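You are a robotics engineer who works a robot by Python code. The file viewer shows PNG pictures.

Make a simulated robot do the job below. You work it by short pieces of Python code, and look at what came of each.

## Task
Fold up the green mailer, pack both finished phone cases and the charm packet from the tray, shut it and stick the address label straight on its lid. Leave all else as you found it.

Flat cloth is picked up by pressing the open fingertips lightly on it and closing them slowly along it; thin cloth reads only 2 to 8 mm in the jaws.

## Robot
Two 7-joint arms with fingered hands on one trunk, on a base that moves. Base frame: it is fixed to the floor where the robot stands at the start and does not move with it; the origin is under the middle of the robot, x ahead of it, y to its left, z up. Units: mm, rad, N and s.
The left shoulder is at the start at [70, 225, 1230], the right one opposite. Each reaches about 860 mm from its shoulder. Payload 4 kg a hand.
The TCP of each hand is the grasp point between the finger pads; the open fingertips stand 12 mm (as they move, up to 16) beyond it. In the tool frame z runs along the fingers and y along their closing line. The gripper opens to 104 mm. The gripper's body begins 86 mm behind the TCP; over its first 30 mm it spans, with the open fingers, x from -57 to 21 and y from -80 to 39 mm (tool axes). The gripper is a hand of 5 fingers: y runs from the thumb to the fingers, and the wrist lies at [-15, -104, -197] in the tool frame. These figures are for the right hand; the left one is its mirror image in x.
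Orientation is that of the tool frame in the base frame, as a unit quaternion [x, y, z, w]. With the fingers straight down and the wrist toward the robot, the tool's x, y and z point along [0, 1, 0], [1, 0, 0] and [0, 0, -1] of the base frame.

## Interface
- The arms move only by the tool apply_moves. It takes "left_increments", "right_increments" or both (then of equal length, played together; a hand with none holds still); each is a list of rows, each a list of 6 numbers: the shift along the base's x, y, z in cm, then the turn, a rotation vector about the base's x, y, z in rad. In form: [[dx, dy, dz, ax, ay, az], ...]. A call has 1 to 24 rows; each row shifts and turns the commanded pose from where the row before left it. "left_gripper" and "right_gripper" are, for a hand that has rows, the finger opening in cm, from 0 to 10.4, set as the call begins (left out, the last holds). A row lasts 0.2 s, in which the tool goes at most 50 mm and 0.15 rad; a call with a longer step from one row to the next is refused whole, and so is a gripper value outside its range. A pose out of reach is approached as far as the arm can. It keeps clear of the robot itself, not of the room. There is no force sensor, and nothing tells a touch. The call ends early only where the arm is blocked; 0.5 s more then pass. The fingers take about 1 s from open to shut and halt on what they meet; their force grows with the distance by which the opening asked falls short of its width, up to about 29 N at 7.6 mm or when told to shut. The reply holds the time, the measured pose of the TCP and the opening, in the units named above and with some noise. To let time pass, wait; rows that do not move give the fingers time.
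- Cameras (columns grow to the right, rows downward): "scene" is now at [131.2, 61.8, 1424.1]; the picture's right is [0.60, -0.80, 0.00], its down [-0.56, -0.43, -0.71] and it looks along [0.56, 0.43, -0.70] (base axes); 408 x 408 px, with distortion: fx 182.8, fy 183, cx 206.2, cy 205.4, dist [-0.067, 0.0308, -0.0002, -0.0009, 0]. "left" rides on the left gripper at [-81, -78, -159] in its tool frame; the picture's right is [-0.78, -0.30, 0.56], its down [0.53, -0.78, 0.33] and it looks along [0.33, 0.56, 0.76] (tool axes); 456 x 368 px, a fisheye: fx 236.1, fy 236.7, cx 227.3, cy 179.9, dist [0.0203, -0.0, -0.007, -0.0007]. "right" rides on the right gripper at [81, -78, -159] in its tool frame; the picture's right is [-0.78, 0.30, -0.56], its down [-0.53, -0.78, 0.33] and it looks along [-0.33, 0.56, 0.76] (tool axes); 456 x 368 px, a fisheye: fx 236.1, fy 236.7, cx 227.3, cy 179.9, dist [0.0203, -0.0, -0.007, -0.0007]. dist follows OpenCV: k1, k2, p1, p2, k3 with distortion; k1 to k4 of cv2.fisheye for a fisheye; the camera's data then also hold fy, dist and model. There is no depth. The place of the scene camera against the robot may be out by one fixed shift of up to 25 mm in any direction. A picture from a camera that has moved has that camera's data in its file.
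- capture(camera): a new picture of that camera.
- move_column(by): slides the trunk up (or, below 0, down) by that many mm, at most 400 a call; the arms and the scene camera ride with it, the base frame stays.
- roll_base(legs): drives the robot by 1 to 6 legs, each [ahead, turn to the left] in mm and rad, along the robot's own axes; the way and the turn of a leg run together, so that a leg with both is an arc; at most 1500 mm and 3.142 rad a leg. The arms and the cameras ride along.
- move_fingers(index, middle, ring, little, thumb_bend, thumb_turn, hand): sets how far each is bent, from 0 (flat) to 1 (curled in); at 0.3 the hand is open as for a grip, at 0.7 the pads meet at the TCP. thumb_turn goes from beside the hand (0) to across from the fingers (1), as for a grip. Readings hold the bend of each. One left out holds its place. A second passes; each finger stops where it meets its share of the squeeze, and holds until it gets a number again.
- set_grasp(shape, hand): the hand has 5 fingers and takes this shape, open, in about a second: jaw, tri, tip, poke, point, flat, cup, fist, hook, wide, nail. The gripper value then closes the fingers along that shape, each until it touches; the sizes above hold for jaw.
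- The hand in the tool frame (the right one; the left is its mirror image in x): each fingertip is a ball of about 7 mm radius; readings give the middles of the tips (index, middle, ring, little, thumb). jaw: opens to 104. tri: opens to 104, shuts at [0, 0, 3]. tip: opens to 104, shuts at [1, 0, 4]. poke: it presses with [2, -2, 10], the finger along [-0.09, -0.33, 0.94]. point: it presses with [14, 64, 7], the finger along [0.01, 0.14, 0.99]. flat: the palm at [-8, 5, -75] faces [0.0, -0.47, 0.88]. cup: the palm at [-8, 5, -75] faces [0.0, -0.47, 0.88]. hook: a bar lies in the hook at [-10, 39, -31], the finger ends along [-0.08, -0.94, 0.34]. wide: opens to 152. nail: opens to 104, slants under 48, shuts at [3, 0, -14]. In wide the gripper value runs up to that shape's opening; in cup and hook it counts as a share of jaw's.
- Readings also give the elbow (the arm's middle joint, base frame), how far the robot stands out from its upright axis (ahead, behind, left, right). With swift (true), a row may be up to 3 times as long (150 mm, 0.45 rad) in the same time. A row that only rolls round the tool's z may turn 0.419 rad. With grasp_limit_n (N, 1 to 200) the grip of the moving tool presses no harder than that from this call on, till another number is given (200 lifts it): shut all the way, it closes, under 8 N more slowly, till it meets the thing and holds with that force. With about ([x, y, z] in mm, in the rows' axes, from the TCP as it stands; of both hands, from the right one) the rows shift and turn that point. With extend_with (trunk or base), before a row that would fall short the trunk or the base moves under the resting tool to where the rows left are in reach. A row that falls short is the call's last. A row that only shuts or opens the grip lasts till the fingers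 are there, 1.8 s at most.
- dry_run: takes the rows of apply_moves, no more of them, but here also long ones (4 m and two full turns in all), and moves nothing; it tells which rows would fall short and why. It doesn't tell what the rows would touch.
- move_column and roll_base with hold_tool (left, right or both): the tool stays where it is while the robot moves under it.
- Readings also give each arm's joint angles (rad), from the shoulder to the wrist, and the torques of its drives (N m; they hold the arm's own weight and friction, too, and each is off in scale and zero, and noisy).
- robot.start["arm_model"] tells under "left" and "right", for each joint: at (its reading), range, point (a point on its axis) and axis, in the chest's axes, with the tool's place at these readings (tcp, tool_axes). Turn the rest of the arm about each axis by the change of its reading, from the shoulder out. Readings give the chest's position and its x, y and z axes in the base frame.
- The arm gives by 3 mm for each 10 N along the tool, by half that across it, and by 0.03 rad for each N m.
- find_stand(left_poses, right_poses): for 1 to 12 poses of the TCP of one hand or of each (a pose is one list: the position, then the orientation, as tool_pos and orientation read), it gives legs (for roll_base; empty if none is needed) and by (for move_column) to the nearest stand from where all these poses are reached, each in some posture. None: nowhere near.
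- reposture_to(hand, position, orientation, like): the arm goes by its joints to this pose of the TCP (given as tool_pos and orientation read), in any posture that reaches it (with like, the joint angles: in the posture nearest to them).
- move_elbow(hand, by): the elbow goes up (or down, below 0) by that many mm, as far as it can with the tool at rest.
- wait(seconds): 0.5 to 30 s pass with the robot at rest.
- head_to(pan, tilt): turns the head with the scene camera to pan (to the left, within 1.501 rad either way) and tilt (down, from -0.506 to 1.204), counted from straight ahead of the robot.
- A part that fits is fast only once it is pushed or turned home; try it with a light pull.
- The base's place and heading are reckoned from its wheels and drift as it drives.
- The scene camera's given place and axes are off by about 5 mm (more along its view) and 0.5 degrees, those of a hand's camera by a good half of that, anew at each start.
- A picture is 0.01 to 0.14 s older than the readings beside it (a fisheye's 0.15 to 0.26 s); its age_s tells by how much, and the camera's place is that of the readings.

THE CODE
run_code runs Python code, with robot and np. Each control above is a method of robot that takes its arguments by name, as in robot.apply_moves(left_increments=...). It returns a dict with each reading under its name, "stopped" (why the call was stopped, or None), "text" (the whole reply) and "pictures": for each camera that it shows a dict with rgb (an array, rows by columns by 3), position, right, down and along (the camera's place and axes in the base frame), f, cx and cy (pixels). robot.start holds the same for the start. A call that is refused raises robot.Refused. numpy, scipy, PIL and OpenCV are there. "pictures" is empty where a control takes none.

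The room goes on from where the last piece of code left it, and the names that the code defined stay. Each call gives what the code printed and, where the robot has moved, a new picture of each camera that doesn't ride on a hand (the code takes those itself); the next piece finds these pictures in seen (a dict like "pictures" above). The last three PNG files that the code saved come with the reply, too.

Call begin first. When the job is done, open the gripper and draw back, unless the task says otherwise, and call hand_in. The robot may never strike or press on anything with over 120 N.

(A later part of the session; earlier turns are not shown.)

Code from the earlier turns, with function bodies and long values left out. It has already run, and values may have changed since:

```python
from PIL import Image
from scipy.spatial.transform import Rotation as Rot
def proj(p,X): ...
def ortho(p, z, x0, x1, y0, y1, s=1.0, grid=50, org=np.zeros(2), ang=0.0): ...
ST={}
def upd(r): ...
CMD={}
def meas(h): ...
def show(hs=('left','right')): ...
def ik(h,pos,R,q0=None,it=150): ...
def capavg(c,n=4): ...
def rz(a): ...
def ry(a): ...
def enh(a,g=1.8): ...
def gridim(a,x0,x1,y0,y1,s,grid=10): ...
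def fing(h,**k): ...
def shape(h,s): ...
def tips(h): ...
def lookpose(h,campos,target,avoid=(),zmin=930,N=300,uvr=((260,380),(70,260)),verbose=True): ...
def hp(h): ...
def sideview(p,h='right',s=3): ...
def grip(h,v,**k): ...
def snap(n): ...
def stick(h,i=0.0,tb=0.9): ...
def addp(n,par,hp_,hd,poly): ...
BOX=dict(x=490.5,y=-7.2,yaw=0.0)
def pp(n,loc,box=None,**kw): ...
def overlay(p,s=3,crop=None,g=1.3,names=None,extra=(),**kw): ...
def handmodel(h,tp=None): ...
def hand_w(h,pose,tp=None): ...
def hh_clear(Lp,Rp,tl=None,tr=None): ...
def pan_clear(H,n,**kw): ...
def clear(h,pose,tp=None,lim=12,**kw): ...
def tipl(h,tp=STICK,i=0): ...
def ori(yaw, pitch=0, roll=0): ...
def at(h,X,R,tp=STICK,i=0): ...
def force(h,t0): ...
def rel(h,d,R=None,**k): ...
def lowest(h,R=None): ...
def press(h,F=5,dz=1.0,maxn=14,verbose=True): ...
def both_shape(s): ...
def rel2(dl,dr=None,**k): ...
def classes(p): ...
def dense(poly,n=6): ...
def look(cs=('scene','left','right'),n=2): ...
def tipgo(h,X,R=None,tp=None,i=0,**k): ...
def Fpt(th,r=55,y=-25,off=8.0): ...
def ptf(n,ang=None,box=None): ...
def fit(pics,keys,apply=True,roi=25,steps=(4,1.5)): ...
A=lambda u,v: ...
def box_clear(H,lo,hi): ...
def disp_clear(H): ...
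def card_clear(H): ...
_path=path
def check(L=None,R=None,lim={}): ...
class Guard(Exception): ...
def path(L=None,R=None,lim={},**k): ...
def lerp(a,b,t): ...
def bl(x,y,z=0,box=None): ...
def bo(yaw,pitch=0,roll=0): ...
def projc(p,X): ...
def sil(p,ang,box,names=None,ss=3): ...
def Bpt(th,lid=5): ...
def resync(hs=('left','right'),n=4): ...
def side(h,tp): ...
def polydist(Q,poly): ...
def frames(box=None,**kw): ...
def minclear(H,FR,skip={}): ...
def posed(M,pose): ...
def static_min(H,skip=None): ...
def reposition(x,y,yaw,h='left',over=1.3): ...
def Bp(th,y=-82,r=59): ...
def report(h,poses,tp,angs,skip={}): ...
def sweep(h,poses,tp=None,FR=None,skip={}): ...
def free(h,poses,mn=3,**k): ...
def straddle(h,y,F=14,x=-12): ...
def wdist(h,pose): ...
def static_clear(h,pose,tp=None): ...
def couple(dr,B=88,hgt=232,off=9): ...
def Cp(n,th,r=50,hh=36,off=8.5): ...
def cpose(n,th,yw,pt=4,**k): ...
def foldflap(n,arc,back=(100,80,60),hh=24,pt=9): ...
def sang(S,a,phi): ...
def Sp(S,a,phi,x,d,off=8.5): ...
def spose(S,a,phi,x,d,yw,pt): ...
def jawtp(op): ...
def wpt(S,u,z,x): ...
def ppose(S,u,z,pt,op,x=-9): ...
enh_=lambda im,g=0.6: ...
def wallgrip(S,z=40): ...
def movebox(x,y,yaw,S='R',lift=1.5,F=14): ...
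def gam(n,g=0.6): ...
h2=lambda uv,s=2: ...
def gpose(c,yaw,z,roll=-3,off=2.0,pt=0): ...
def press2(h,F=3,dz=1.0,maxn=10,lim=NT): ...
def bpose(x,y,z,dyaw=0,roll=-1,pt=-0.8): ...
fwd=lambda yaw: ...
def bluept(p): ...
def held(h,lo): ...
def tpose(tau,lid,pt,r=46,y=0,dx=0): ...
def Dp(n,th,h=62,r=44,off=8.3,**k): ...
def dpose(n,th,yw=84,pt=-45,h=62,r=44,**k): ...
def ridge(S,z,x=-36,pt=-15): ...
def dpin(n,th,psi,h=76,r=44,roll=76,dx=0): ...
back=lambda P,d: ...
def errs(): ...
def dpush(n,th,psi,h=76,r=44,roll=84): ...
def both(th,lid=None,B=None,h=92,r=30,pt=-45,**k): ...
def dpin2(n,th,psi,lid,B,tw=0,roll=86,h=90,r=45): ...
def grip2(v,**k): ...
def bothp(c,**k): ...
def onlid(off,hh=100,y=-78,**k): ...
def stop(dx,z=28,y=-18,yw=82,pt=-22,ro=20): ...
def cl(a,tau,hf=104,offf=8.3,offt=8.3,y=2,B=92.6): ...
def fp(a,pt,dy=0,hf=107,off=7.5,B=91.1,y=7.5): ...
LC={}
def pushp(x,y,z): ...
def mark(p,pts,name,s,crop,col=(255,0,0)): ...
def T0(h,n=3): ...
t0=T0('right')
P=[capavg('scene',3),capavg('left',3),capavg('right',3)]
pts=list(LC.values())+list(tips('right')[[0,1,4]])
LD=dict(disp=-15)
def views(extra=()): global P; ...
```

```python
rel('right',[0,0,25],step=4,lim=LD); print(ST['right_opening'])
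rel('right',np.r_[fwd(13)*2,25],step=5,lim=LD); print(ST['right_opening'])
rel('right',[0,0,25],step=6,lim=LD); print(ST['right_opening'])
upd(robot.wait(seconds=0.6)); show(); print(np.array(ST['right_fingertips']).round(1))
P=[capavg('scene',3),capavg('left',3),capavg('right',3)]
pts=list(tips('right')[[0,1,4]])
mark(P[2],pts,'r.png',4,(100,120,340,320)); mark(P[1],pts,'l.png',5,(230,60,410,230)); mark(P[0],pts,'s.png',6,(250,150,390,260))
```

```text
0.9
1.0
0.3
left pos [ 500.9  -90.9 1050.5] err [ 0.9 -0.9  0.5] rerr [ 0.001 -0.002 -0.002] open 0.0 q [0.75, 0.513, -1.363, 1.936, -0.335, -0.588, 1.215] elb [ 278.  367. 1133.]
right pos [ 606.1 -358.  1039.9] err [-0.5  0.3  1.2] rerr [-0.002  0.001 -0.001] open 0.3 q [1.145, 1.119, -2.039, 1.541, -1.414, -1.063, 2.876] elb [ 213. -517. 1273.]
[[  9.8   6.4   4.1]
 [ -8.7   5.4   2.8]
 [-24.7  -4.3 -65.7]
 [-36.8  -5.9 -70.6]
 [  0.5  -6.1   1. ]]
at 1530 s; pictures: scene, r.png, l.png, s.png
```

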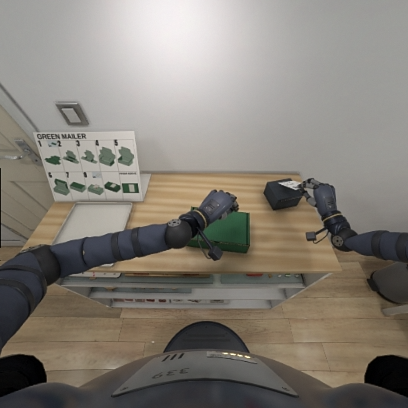

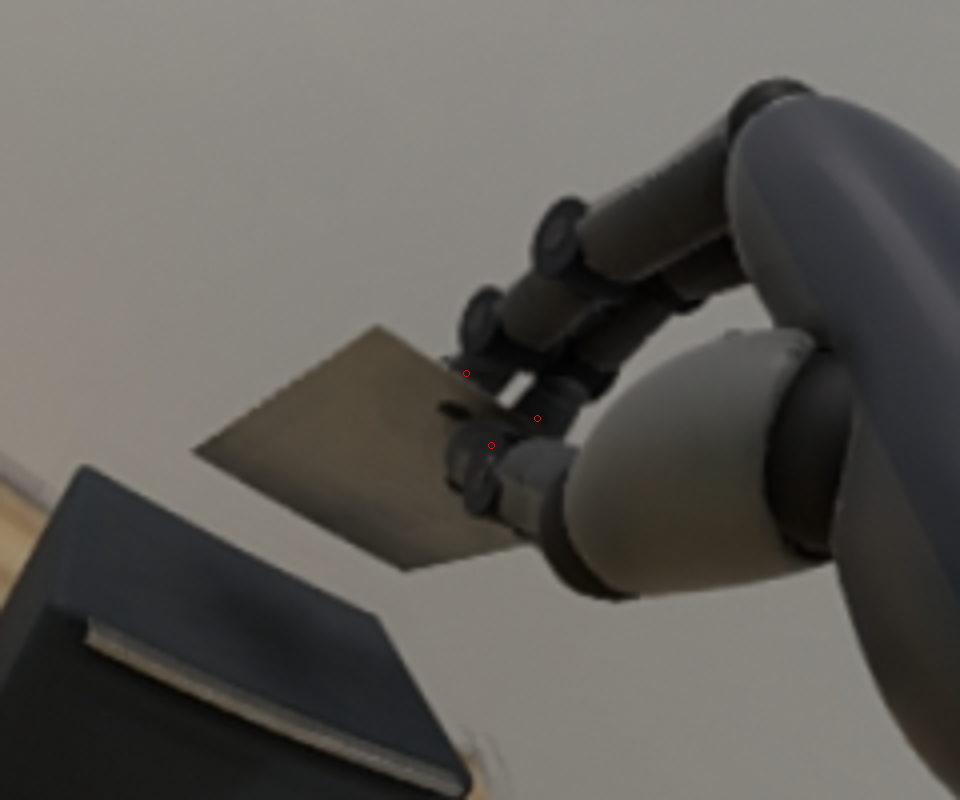

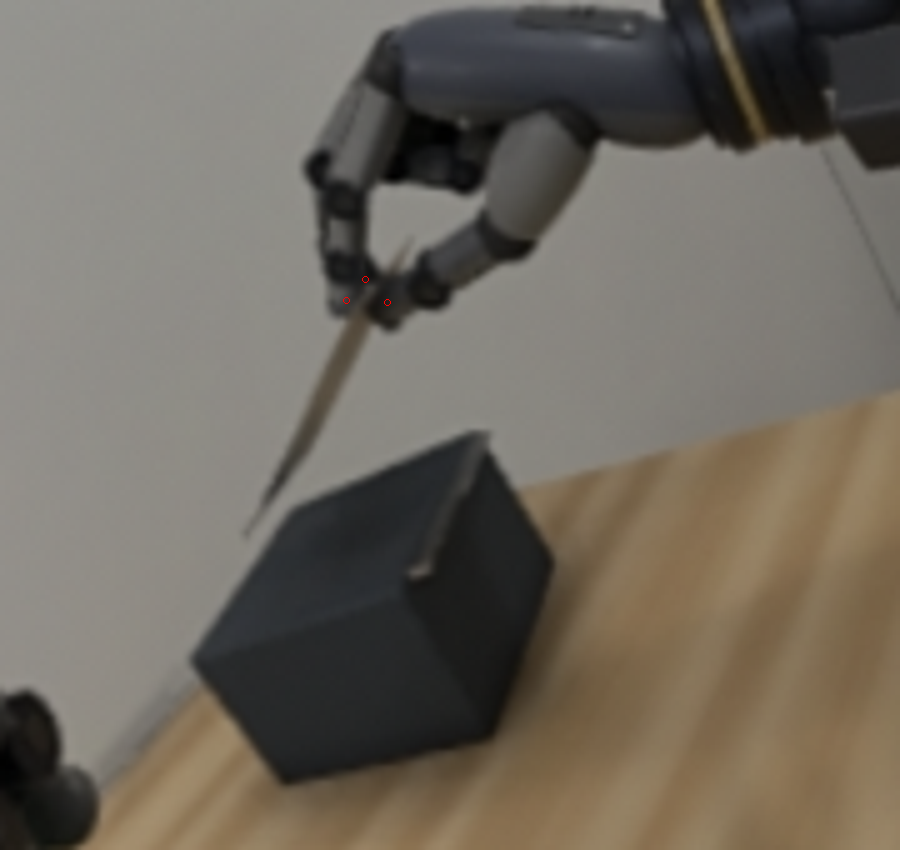

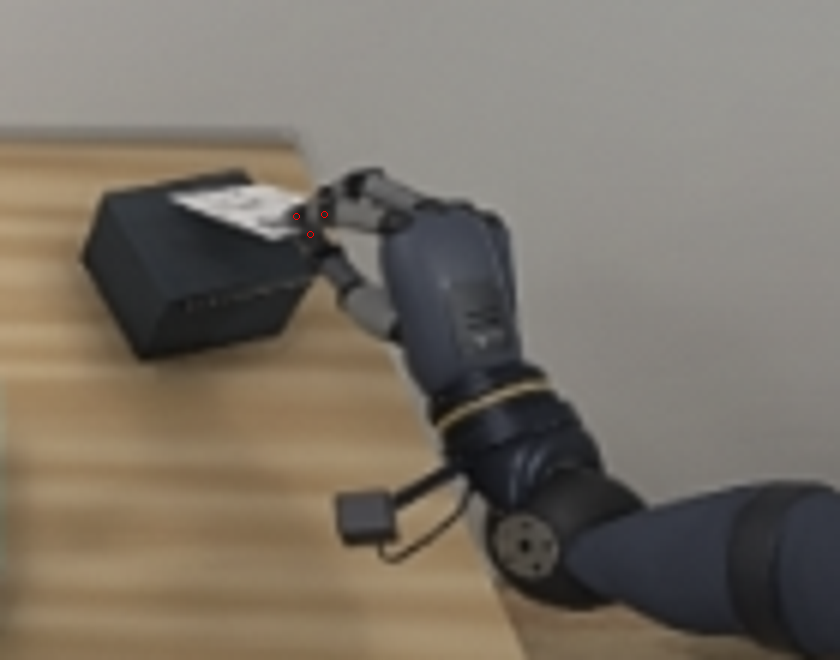

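```python
from scipy.optimize import least_squares
LW,LL=76.,113.
LLOC={'TL':[LL,LW/2,0],'TR':[LL,-LW/2,0],'BR':[0,-LW/2,0],'BL':[0,LW/2,0]}
def px(uv,s,crop): return (np.array(uv,float)+.5)/s-.5+crop[:2]
def labfit(obs,x0):
    def res(x):
        R=Rot.from_euler('ZYX',x[3:6],degrees=True); o=[]
        for p,k,uv,w in obs: o+=list((proj(p,x[:3]+R.apply(LLOC[k]))[0]-uv)*w)
        return o
    r=least_squares(res,x0); print(r.x.round(1),np.round(res(r.x),1)); return r.x
cr=np.array((100,120)); cl=np.array((230,60)); cs=np.array((250,150))
obs=[(P[2],'TL',px((192,451),4,cr),1),(P[2],'BL',px((378,325),4,cr),1),(P[2],'TR',px((406,572),4,cr),1),
     (P[1],'TL',px((244,540),5,cl),.6),(P[1],'BR',px((412,236),5,cl),.6),
     (P[0],'TL',px((167,196),6,cs),.6),(P[0],'BL',px((268,240),6,cs),.6),(P[0],'TR',px((258,183),6,cs),.6)]
x=labfit(obs,np.r_[600,-360,1042,13,30,0])
Pm,Rm=meas('right'); RL=Rot.from_euler('ZYX',x[3:6],degrees=True)
LIN=(Rm.inv().apply(x[:3]-Pm),Rm.inv()*RL)
print(LIN[0].round(1),LIN[1].as_matrix().round(3))
for k in LLOC: print(k,(x[:3]+RL.apply(LLOC[k])).round(1))
print('tips in label frame',RL.inv().apply(tips('right')[[0,1,4]]-x[:3]).round(1))
```

```text
[ 601.9 -362.7 1042.    13.2   31.5    1.3] [-0.1  0.   0.1 -0.1  0.2 -0.2 -0.   0.6  0.3  0.5  0.1  0.2  0.3 -0.3  0.6  0.1]
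[-3.7 -0.4 -5.5] [[ 0.005  1.    -0.021]
 [-0.076  0.022  0.997]
 [ 0.997 -0.004  0.077]]
TL [ 687.5 -303.6  983.8]
TR [ 704.  -377.8  982.3]
BR [ 610.2 -399.8 1041.3]
BL [ 593.7 -325.6 1042.7]
tips in label frame [[ 9.1 13.6  7.3]
 [ 7.8 -4.9  6.6]
 [ 6.9  4.1 -5.2]]
at 1530 s; pictures: none, as the robot has not moved
```

```python
RLf=bo(-75,-28)
Lw=(bl(25,75,150),RLf)
print(wdist('left',Lw),ik('left',*Lw)[:3],ik('left',bl(25,-15,75),RLf)[:3],wdist('left',(bl(25,-15,75),RLf)))
free('left',[Lw])
upd(robot.wait(seconds=0.5))
P=[capavg('scene',3),capavg('left',3),capavg('right',2)]
fit(P[:2],['x','y','yaw'],roi=21,steps=(2,1))
overlay(P[1],2).save('l.png'); overlay(P[0],5,(160,170,340,290)).save('s.png')
mark(P[2],[meas('right')[0]+meas('right')[1].apply(LIN[0]+LIN[1].apply(LLOC[k])) for k in LLOC],'r.png',4,(100,120,340,320))
```

```text
495.3678503441059 (array([ 1.194,  0.694, -1.588,  1.5  , -0.66 ,  0.577,  1.74 ]), np.float64(5.186640475887882e-05), 2.8038294944946996e-07) (array([ 1.088,  0.443, -1.65 ,  1.33 , -0.623,  0.432,  1.631]), np.float64(7.008786669874132e-05), 3.598050233123808e-07) 528.2761815829318
fit 926 -> 618 {'x': 502.5, 'y': -46.9, 'yaw': -0.125}
at 1538 s; pictures: scene, l.png, s.png, r.png
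```

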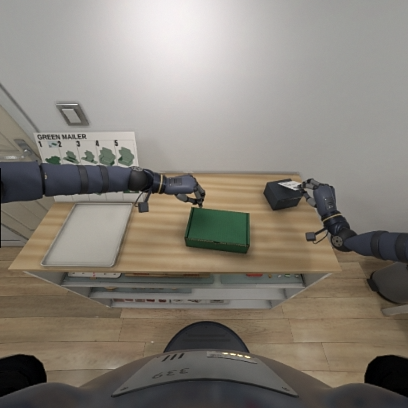

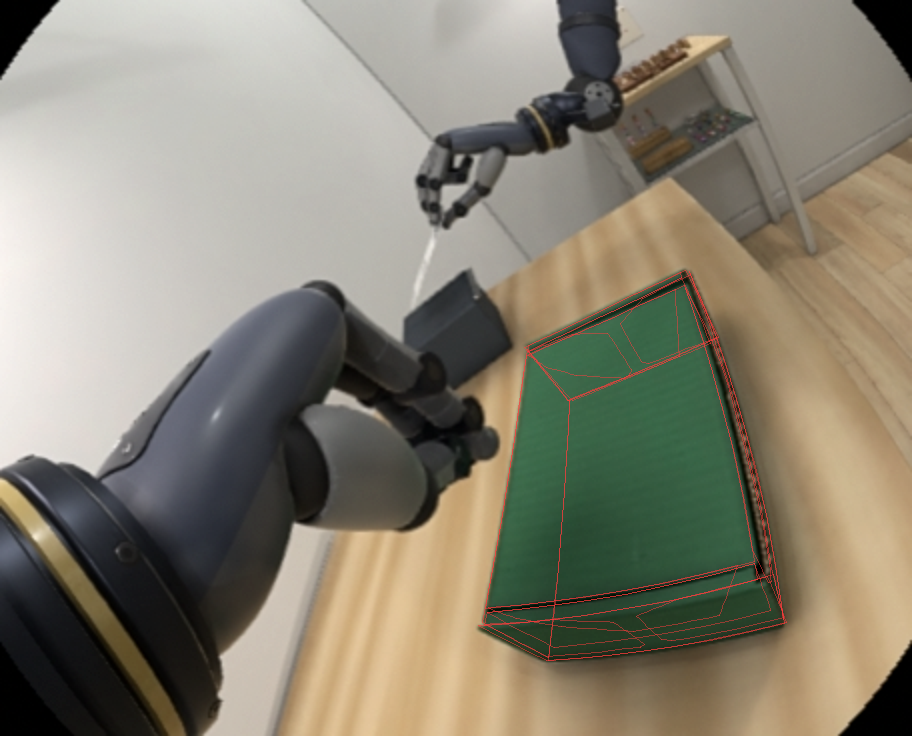

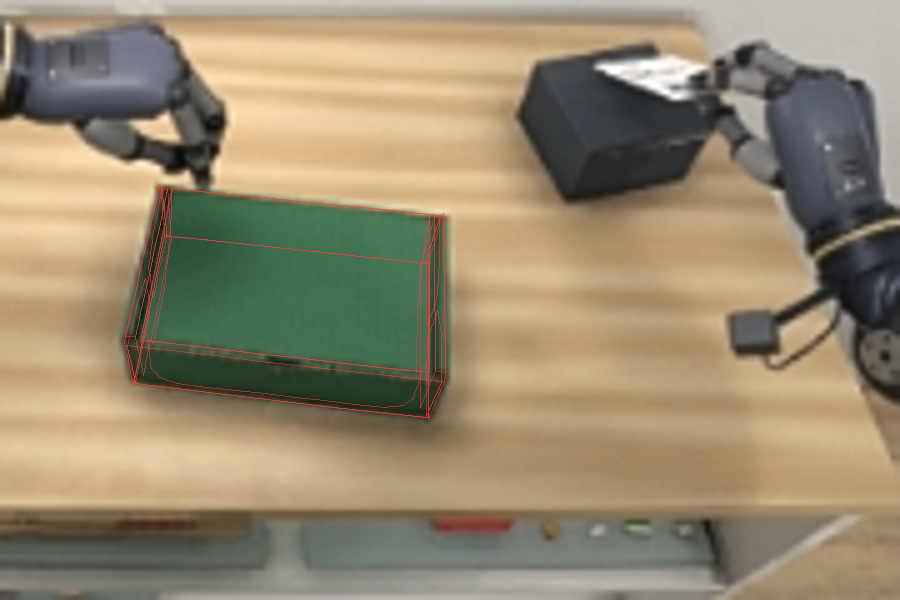

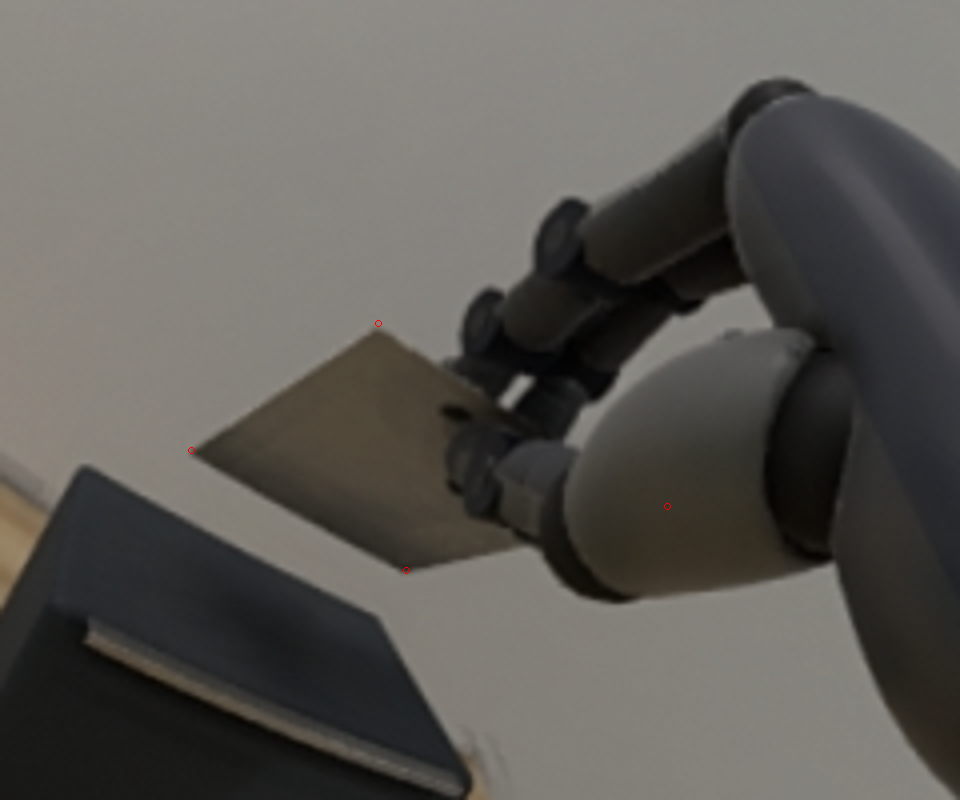

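```python
def labW(pose=None):
    Pm,Rm=pose or meas('right'); return Pm+Rm.apply(LIN[0]),Rm*LIN[1]
def labC(pose=None):
    o,R=labW(pose); return np.array([o+R.apply(LLOC[k]) for k in LLOC])
def tobox(X): 
    X=np.array(X,float); return rz(-BOX['yaw']).apply(X-[BOX['x'],BOX['y'],0])
def labpose(xf,y,zf,tilt,dyaw=0,roll=0):
    RL=rz(BOX['yaw'])*Rot.from_euler('ZYX',[dyaw,tilt,roll],degrees=True)
    F=bl(xf,y,0); F[2]=zf; o=F-RL.apply([LL,0,0]); Rh=RL*LIN[1].inv()
    return (o-Rh.apply(LIN[0]),Rh)
for t,zf in ((18,966),(18,951),(10,951),(8,951)):
    ps=labpose(58,-18,zf,t); print(t,ps[0].round(1),{k:round(float(v)) for k,v in static_clear('right',ps).items()},clear('right',ps,lim=15),round(hh_clear(CMD['left'],ps)))
hov=labpose(58,-18,966,18)
w1=(np.array([520,-330,1055.]),ori(8,-72)); w2=labpose(58,-60,1005,20)
print(check(R=[w1,w2,hov],lim={}))
_path(R=[w1,w2,hov],dry=True)
```

```text
18 [ 457.1  -55.6 1000. ] {'disp': 283, 'card': 406, 'tray': 265, 'table': 72, 'wall': 388, 'near': 234, 'far': 162} {} 83
18 [457.1 -55.6 985. ] {'disp': 281, 'card': 401, 'tray': 264, 'table': 60, 'wall': 388, 'near': 246, 'far': 150} {'F': (7.9, 69), 'lid': (11.2, 69), 'T': (11.2, 69)} 88
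10 [453.4 -55.1 970.4] {'disp': 282, 'card': 399, 'tray': 262, 'table': 32, 'wall': 392, 'near': 286, 'far': 110} {'F': (-8.8, 69), 'lid': (-3.6, 69), 'T': (-3.6, 69)} 97
8 [452.7 -55.1 966.7] {'disp': 282, 'card': 399, 'tray': 261, 'table': 25, 'wall': 393, 'near': 297, 'far': 99} {'F': (-8.9, 69), 'lid': (-4.0, 69), 'T': (-4.4, 69)} 99
{}
every row is in reach
right fingertips at the last pose, as now bent (base frame): [[528.0, 458.0, 1004.0], [529.0, 441.0, 1005.0], [462.0, 419.0, 1012.0], [458.0, 407.0, 1013.0], [525.0, 448.0, 993.0]]
at 1540 s; pictures: scene
```

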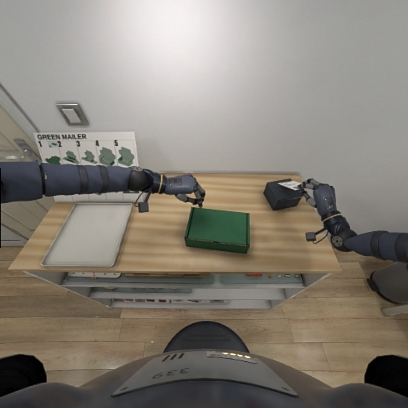

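```python
path(R=[(CMD['right'][0]+[-20,0,15],None),w1,w2,hov],step=14,astep=0.05,lim=dict(disp=0))
upd(robot.wait(seconds=0.6)); show(); print(np.array(ST['right_fingertips']).round(1))
def views2():
    global P
    P=[capavg('scene',3),capavg('left',3),capavg('right',2)]
    pts=labC()
    mark(P[2],pts,'r.png',4,(100,120,340,320)); mark(P[1],pts,'l.png',4,(200,110,420,330)); mark(P[0],pts,'s.png',10,(175,190,265,270))
views2(); print(tobox(labC()).round(1))
```

```text
left pos [ 539.5   20.1 1033.4] err [ 2.4 -1.4  0.1] rerr [ 0.003 -0.001  0.006] open 0.0 q [1.489, 0.637, -2.039, 1.506, 0.002, 0.485, 1.278] elb [ 344.  402. 1309.]
right pos [ 458.8  -54.6 1001.3] err [1.8 1.  1.3] rerr [-0.011 -0.    -0.003] open 0.3 q [0.473, 0.375, -1.658, 1.618, -1.484, -1.733, 1.829] elb [ 212. -334. 1066.]
[[  8.5   4.5   3. ]
 [ -8.7   5.4   2.8]
 [-24.7  -4.3 -65.7]
 [-36.8  -5.9 -70.6]
 [ -0.7  -6.3   2.9]]
[[  59.8   20.5  967.1]
 [  59.6  -55.5  967.9]
 [ -48.   -54.8 1002.7]
 [ -47.7   21.2 1001.9]]
at 1554 s; pictures: scene, r.png, l.png, s.png
```

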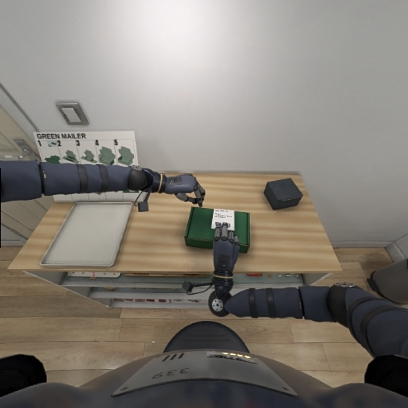

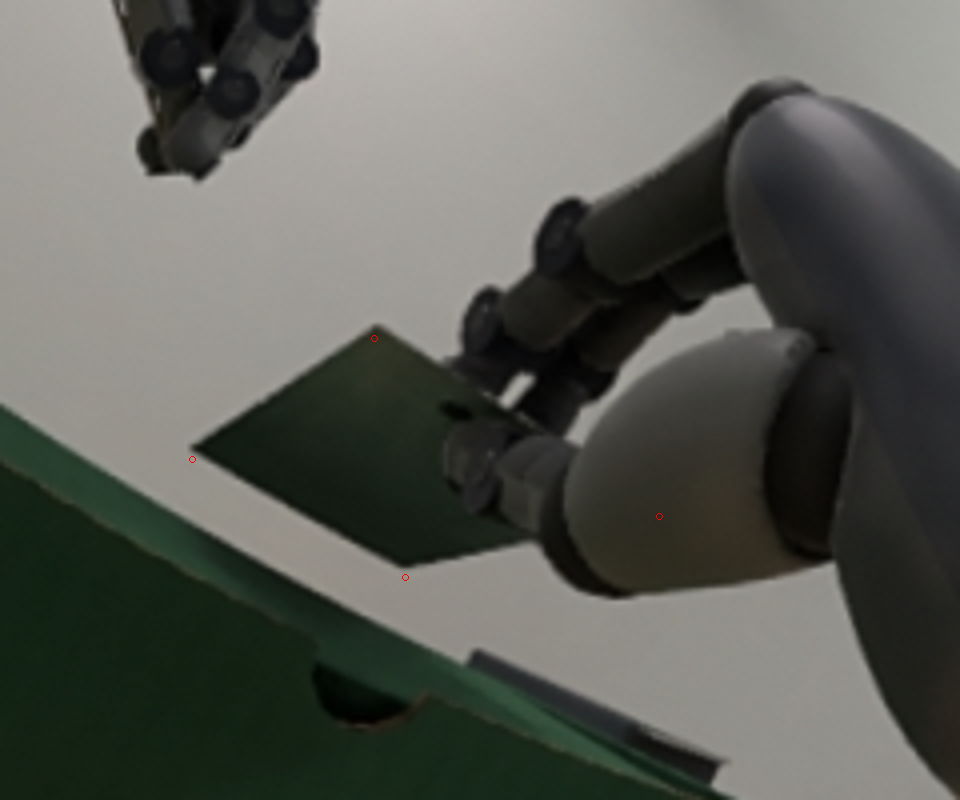

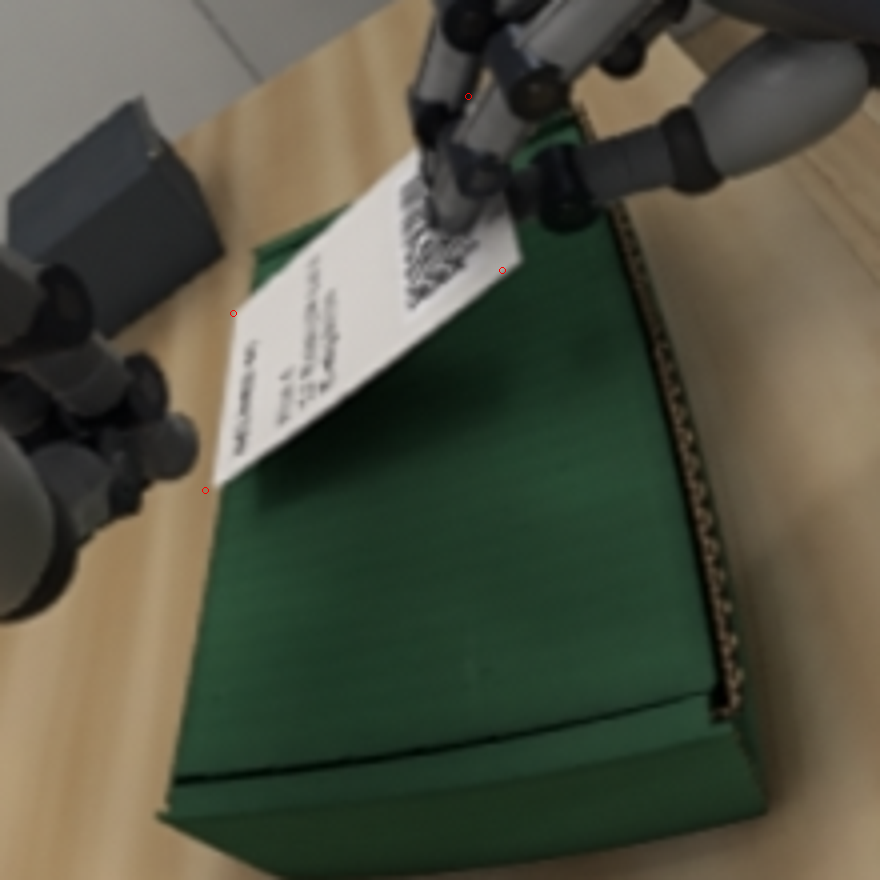

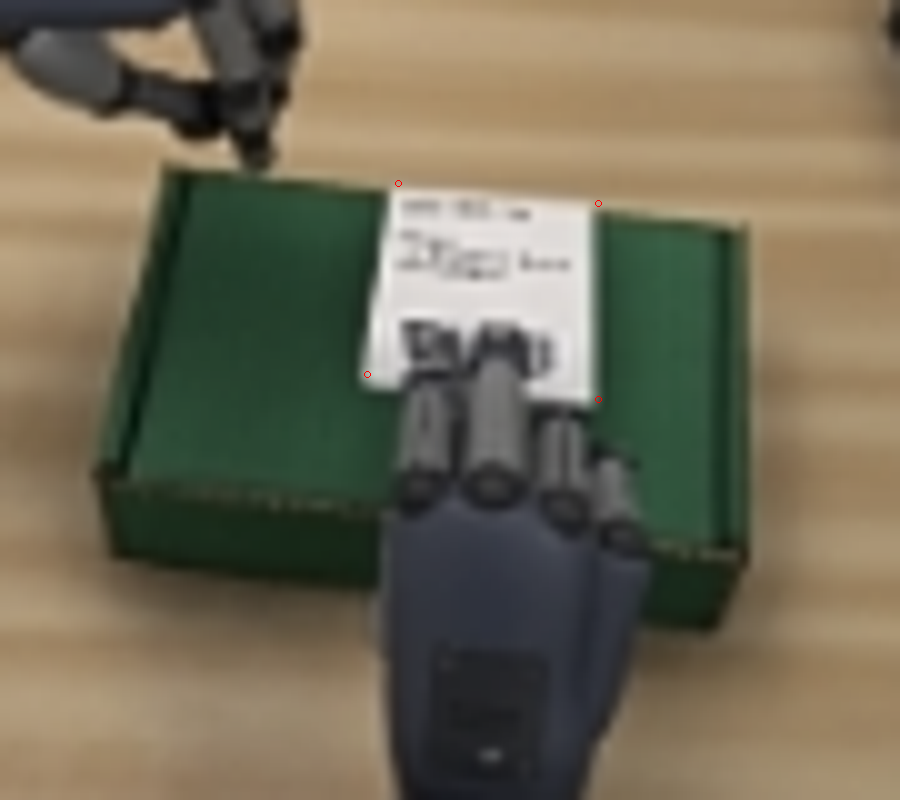

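```python
cr=np.array((100,120)); cl=np.array((200,110)); cs=np.array((175,190))
obs=[(P[1],'TL',px((214,489),4,cl),1),(P[1],'TR',px((236,311),4,cl),1),(P[1],'BL',px((524,261),4,cl),1),
     (P[0],'TL',px((391,186),10,cs),1),(P[0],'TR',px((595,206),10,cs),1),(P[0],'BL',px((361,384),10,cs),1),(P[0],'BR',px((596,408),10,cs),1)]
o,R=labW(); x0=np.r_[o,R.as_euler('ZYX',degrees=True)]; print(x0.round(1),np.degrees(BOX['yaw']))
def rep(x):
    RL=Rot.from_euler('ZYX',x[3:6],degrees=True); print(tobox([x[:3]+RL.apply(LLOC[k]) for k in LLOC]).round(1).tolist(),'dyaw',round(x[3]-np.degrees(BOX['yaw']),1))
x1=labfit(obs,x0); rep(x1)
obsr=[(P[2],'TL',px((191,447),4,cr),1),(P[2],'BL',px((378,324),4,cr),1),(P[2],'TR',px((406,568),4,cr),1)]
x2=labfit(obs+obsr,x0); rep(x2)
org=np.array([BOX['x'],BOX['y']])
a=ortho(P[1],950.5,-90,90,-130,130,3,20,org,BOX['yaw']); a.save('l.png')
a=ortho(P[0],950.5,-90,90,-130,130,3,20,org,BOX['yaw']); a.save('s.png')
```

```text
[ 453.   -57.6 1002.3   -7.5   17.9   -0.6] -7.15863553005051
[ 448.4  -56.3 1002.9   -6.4   17.    -0.8] [-0.2  0.1  0.1 -0.2 -0.1  0.  -0.1  0.3 -0.4 -0.1  0.2  0.4  0.   0. ]
[[55.0, 23.3, 969.4], [56.2, -52.7, 970.4], [-51.8, -54.1, 1003.4], [-53.1, 21.9, 1002.4]] dyaw 0.7
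[ 448.3  -54.9 1003.8   -6.9   17.3   -0.8] [-0.2  0.2  0.4 -0.4 -0.3  0.3 -0.2  0.3 -0.5  0.1 -0.2  0.2 -0.4 -0.  -0.1 -0.   0.4  0.2  0.  -0.2]
[[54.8, 23.7, 969.8], [55.4, -52.3, 970.8], [-52.5, -52.7, 1004.3], [-53.1, 23.3, 1003.3]] dyaw 0.2
at 1554 s; pictures: l.png, s.png
```

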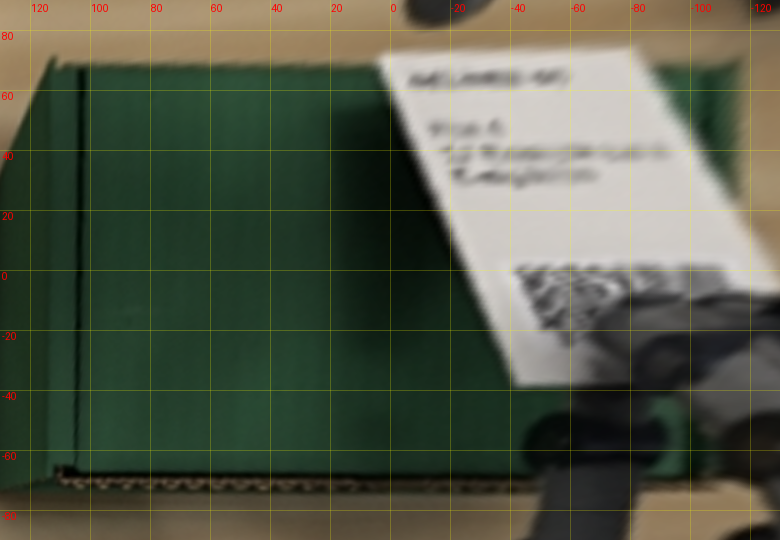

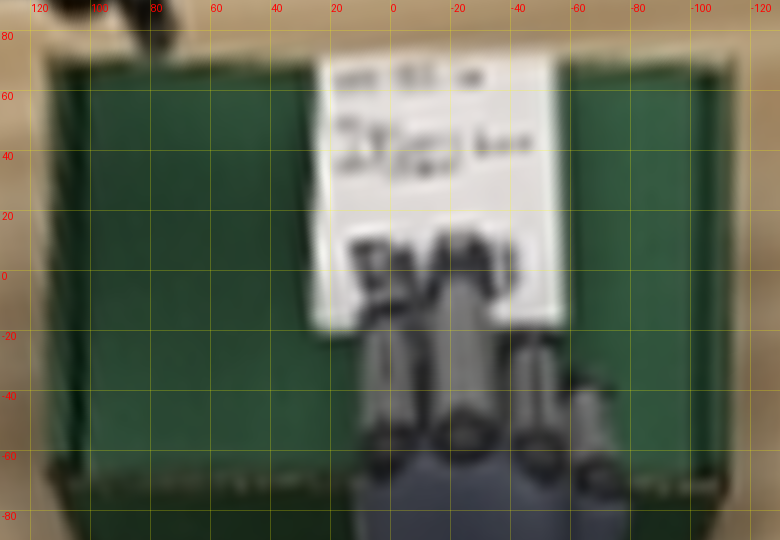

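```python
xm=(x1+x2)/2; RL=Rot.from_euler('ZYX',xm[3:6],degrees=True)
Pc,Rcm=CMD['right']; LIN=(Rcm.inv().apply(xm[:3]-Pc),Rcm.inv()*RL); print(LIN[0].round(1))
td=labpose(57.5,-17,955,20,dyaw=-0.4)
print(td[0].round(1),clear('right',td,lim=20))
path(R=[td],step=5,astep=0.03)
upd(robot.wait(seconds=0.6)); show()
def views2():
    global P
    P=[capavg('scene',3),capavg('left',3),capavg('right',2)]
    pts=labC(CMD['right'])
    mark(P[2],pts,'r.png',4,(100,120,340,320)); mark(P[1],pts,'l.png',4,(200,110,420,330)); mark(P[0],pts,'s.png',10,(175,190,265,270))
views2()
```

```text
[-1.2  1.2 -9.2]
[460.7 -57.  989.8] {'F': (15.1, 69), 'lid': (17.4, 69), 'T': (17.4, 69)}
left pos [ 539.5   20.2 1033.4] err [ 2.4 -1.3  0.1] rerr [ 0.003 -0.001  0.006] open 0.0 q [1.489, 0.637, -2.039, 1.506, 0.002, 0.485, 1.278] elb [ 344.  402. 1309.]
right pos [461.9 -56.1 990.9] err [1.2 0.9 1.1] rerr [-0.005 -0.002  0.   ] open 0.3 q [0.459, 0.365, -1.635, 1.606, -1.44, -1.724, 1.847] elb [ 208. -328. 1058.]
at 1562 s; pictures: scene, r.png, l.png, s.png
```

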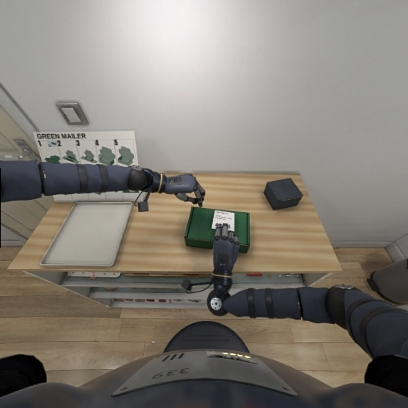

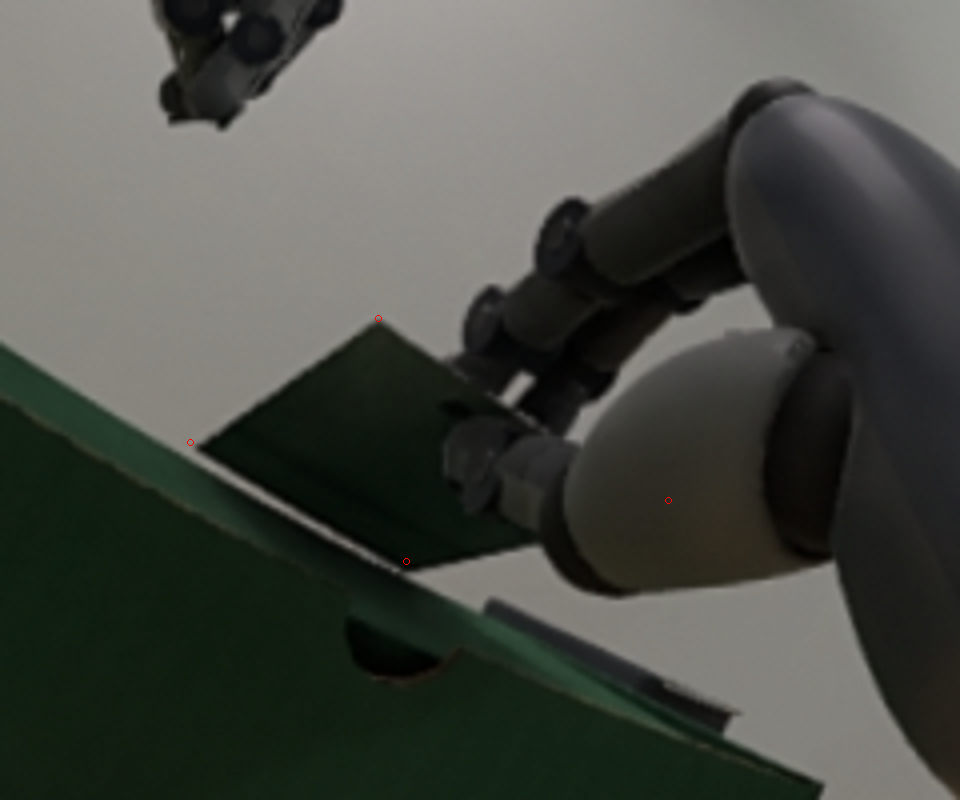

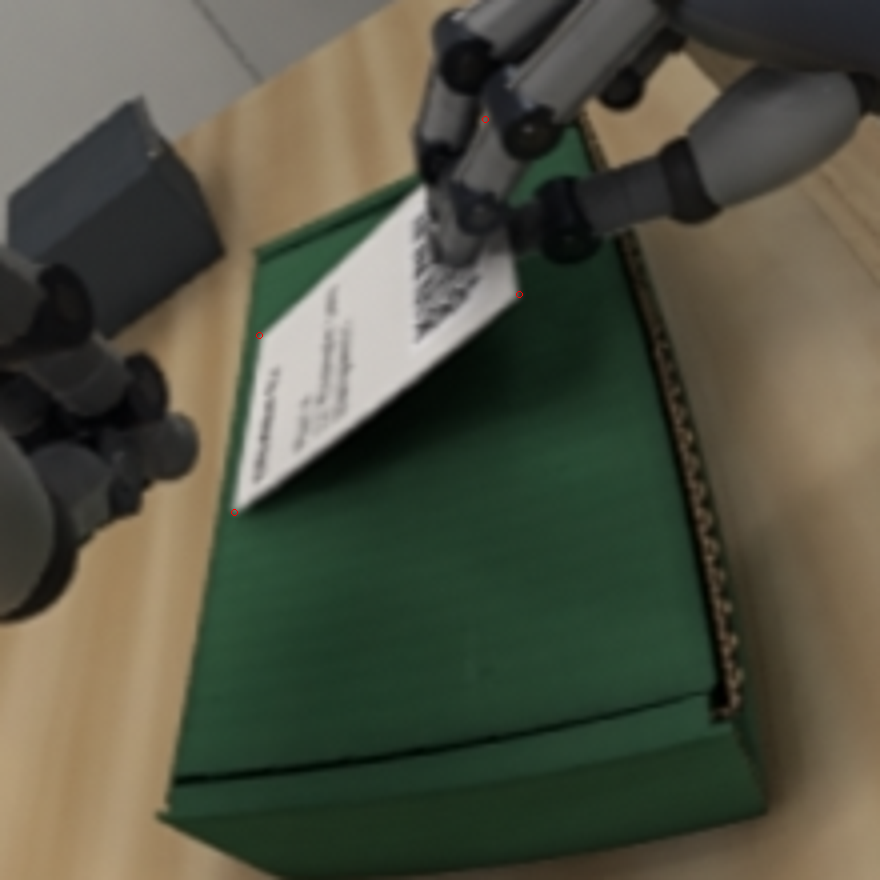

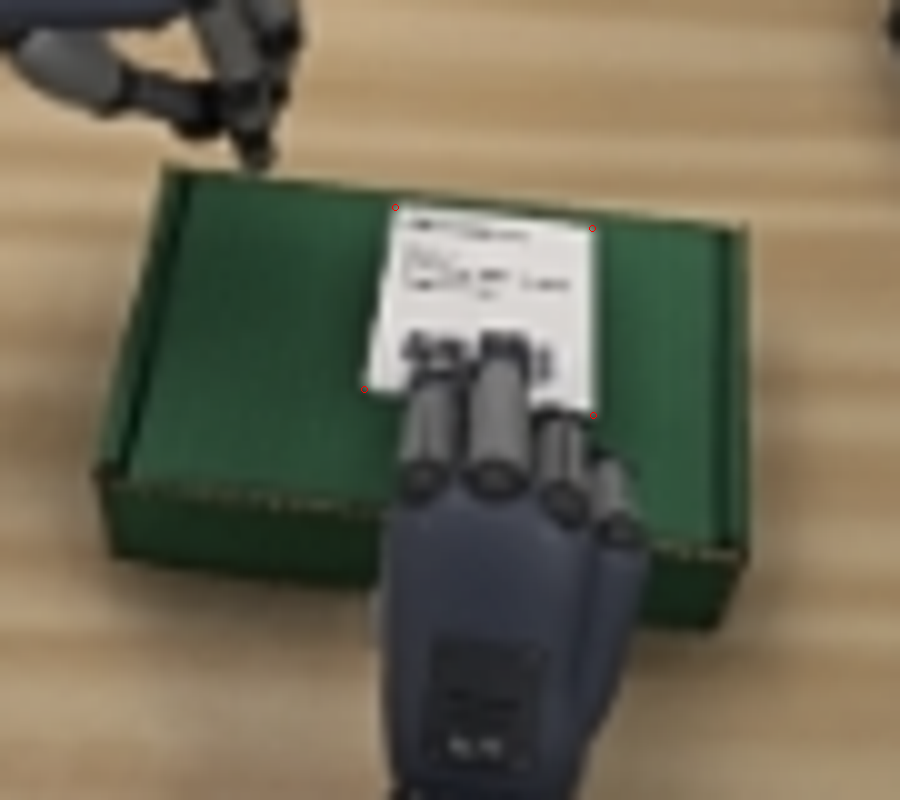

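```python
tl=-LIN[1].inv().apply(LIN[0]); print(tl.round(1))
R0=td[1]; RB=rz(BOX['yaw']+np.radians(-0.4))
zt=RB.inv().apply(R0.apply([0,0,1])); ph0=-np.degrees(np.arctan2(zt[0],-zt[2])); print('ph0',ph0)
def pivot(t,ph,xf=57.5,zf=951):
    d=((ph-ph0)+(20-t))/31.5
    F=bl(xf,-17,0);F[2]=zf
    RL=RB*ry(np.radians(t))
    return (F+RL.apply(tl+[-LL+2.2*d,0,1.2*d]),RB*ry(np.radians(ph-ph0))*RB.inv()*R0)
for t,ph in ((20,ph0),(15,-71),(11,-67),(9,-65),(8,-65),(8,-63),(7,-63)):
    ps=pivot(t,ph); print(t,ph,ps[0].round(1),clear('right',ps,lim=25))
path(R=[pivot(20,ph0),pivot(15,-71),pivot(11.5,-67)],step=3,astep=0.02)
upd(robot.wait(seconds=0.6)); show(); print(np.array(ST['right_fingertips']).round(1))
def labCt(t,xf=57.5,y=-17,zf=951):
    F=bl(xf,y,0);F[2]=zf; RL=RB*ry(np.radians(t)); return np.array([F+RL.apply(np.array(LLOC[k])-[LL,0,0]) for k in LLOC])
def views3(t):
    global P
    P=[capavg('scene',3),capavg('left',3),capavg('right',2)]
    pts=labCt(t)
    mark(P[2],pts,'r.png',4,(100,120,340,320)); mark(P[1],pts,'l.png',4,(200,110,420,330)); mark(P[0],pts,'s.png',10,(175,190,265,270))
views3(11.5)
```

```text
[ 9.2  1.1 -0.7]
ph0 -73.49293234728738
20 -73.49293234728738 [460.7 -57.  985.8] {'F': (11.2, 69), 'lid': (13.4, 69), 'T': (13.4, 69)}
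15 -71 [458.6 -56.8 977.3] {'F': (3.4, 69), 'lid': (6.5, 69), 'T': (6.5, 69)}
11 -67 [457.7 -56.6 970.5] {'F': (-1.8, 69), 'lid': (2.7, 69), 'T': (2.7, 69)}
9 -65 [457.4 -56.6 967.1] {'F': (-4.2, 69), 'lid': (1.0, 69), 'T': (1.0, 69)}
8 -65 [457.2 -56.6 965.3] {'F': (-6.0, 69), 'lid': (-0.1, 69), 'T': (-0.1, 69)}
8 -63 [457.3 -56.6 965.4] {'F': (-4.9, 69), 'lid': (0.8, 71), 'T': (0.8, 69)}
7 -63 [457.2 -56.6 963.7] {'F': (-6.6, 69), 'lid': (-0.9, 71), 'T': (-0.3, 69)}
left pos [ 539.5   20.2 1033.4] err [ 2.4 -1.3  0.1] rerr [ 0.003 -0.001  0.006] open 0.0 q [1.489, 0.637, -2.039, 1.506, 0.002, 0.485, 1.278] elb [ 344.  402. 1309.]
right pos [460.4 -55.1 971.9] err [2.6 1.5 0.5] rerr [-0.005  0.001  0.005] open 0.3 q [0.435, 0.374, -1.613, 1.642, -1.354, -1.681, 1.827] elb [ 205. -331. 1061.]
[[  8.6   5.6   3.9]
 [ -9.2   4.5   5.7]
 [-24.7  -4.3 -65.7]
 [-36.8  -5.9 -70.6]
 [ -0.7  -6.3   2.9]]
at 1571 s; pictures: scene, r.png, l.png, s.png
```

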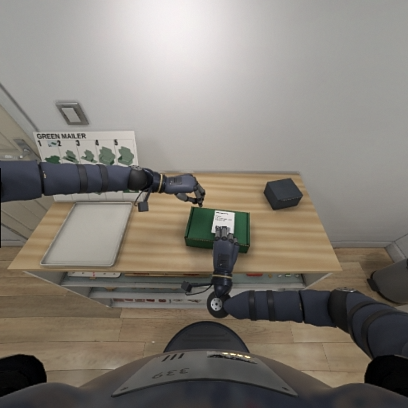

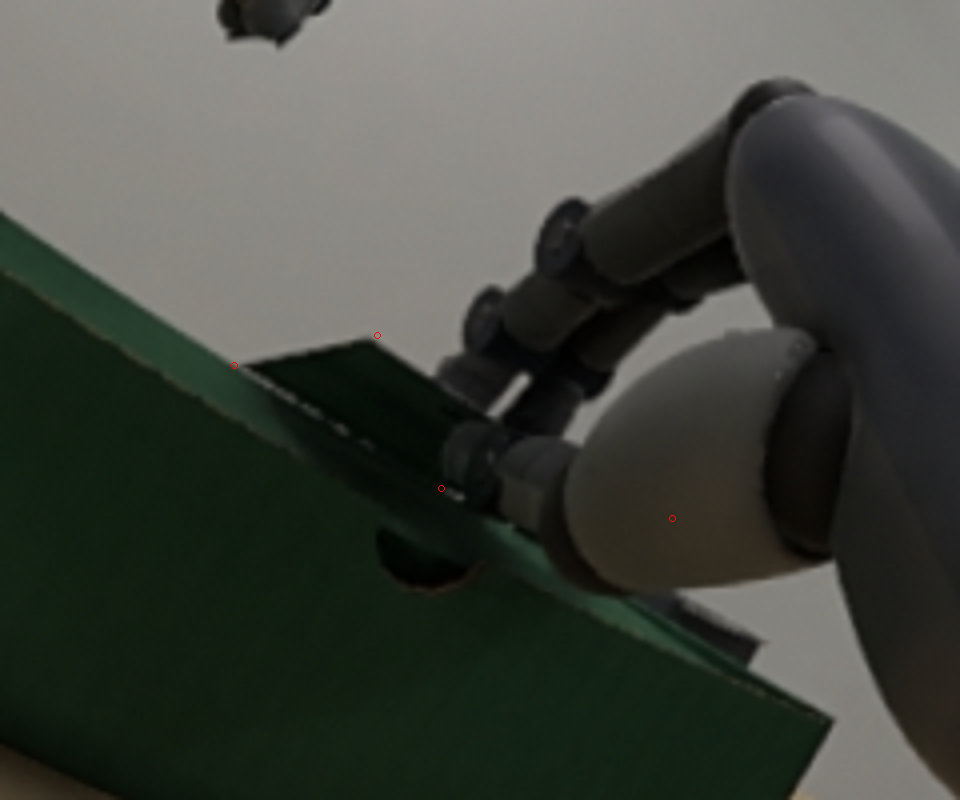

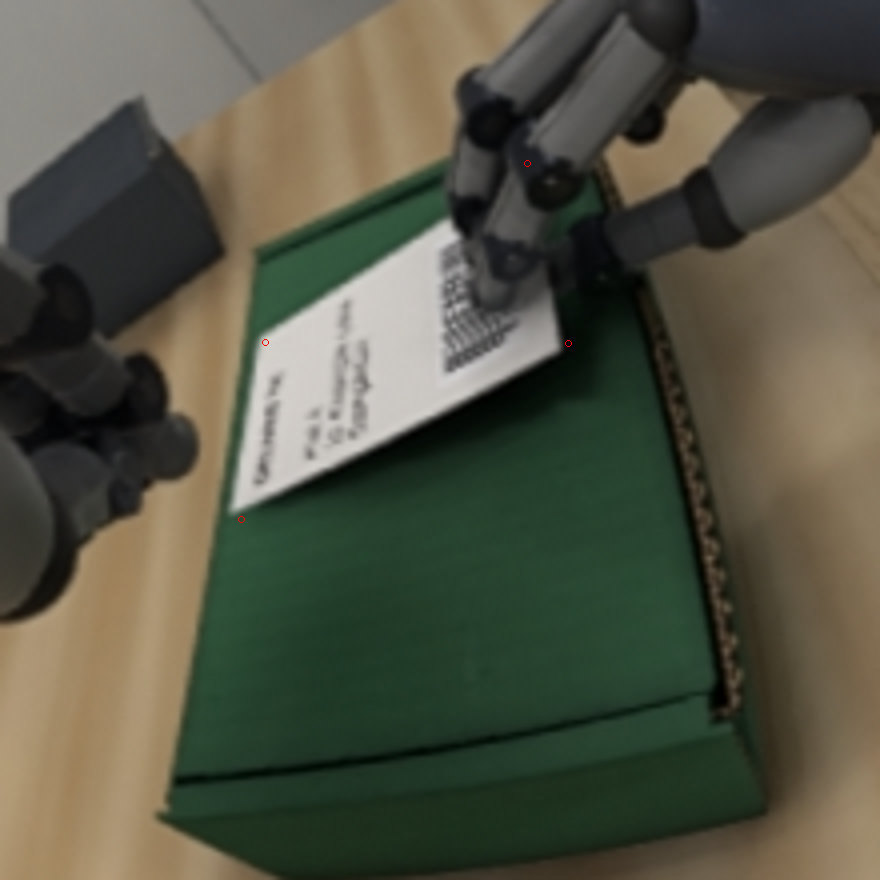

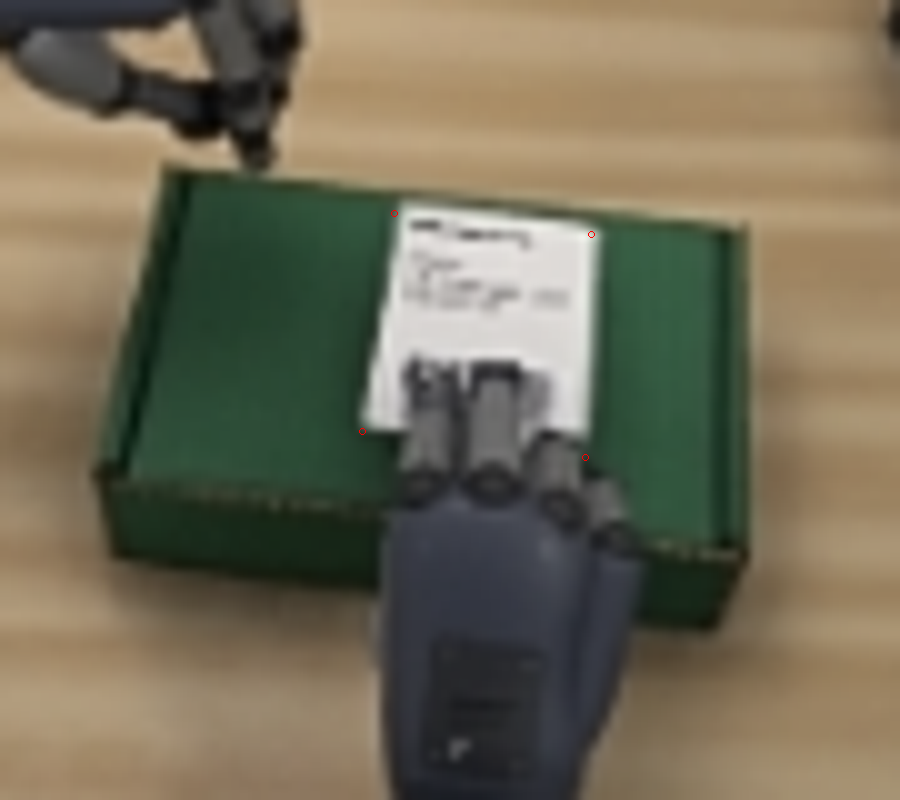

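```python
obs=[(P[1],'TL',px((229,516),4,cl),1),(P[1],'TR',px((259,337),4,cl),1),(P[1],'BL',px((563,352),4,cl),1),
     (P[0],'TL',px((401,205),10,cs),1),(P[0],'TR',px((602,228),10,cs),1),(P[0],'BL',px((362,430),10,cs),1)]
x1=labfit(obs,xm); rep(x1)
obsr=[(P[2],'TL',px((238,366),4,cr),1),(P[2],'BL',px((371,338),4,cr),1)]
x2=labfit(obs+obsr,xm); rep(x2)
a=ortho(P[1],951.5,-90,90,-130,130,4,10,org,BOX['yaw']); a.save('l.png')
a=ortho(P[0],951.5,-90,90,-130,130,4,10,org,BOX['yaw']); a.save('s.png')
Image.fromarray(enh(P[2]['rgb'],2.0)).crop((150,170,290,290)).resize((980,840),Image.BICUBIC).save('r.png')
```

```text
[449.5 -56.4 971.8  -8.5   9.6  -0.1] [ 0.3 -0.5 -0.2  0.2 -0.1  0.1 -0.1 -0.1 -0.6 -0.   0.  -0.2]
[[60.8, 19.4, 952.9], [59.1, -56.6, 953.0], [-52.3, -54.1, 971.8], [-50.6, 21.9, 971.7]] dyaw -1.3
[449.7 -56.4 973.   -8.5  10.5  -0.8] [ 0.9 -0.2 -0.1  0.1 -0.5 -0.3 -0.1  0.1 -0.5 -0.   0.  -0.3  0.4 -0.5 -0.4  0.2]
[[60.7, 19.3, 952.0], [59.0, -56.7, 953.0], [-52.1, -54.0, 973.5], [-50.4, 22.0, 972.5]] dyaw -1.4
at 1571 s; pictures: l.png, s.png, r.png
```

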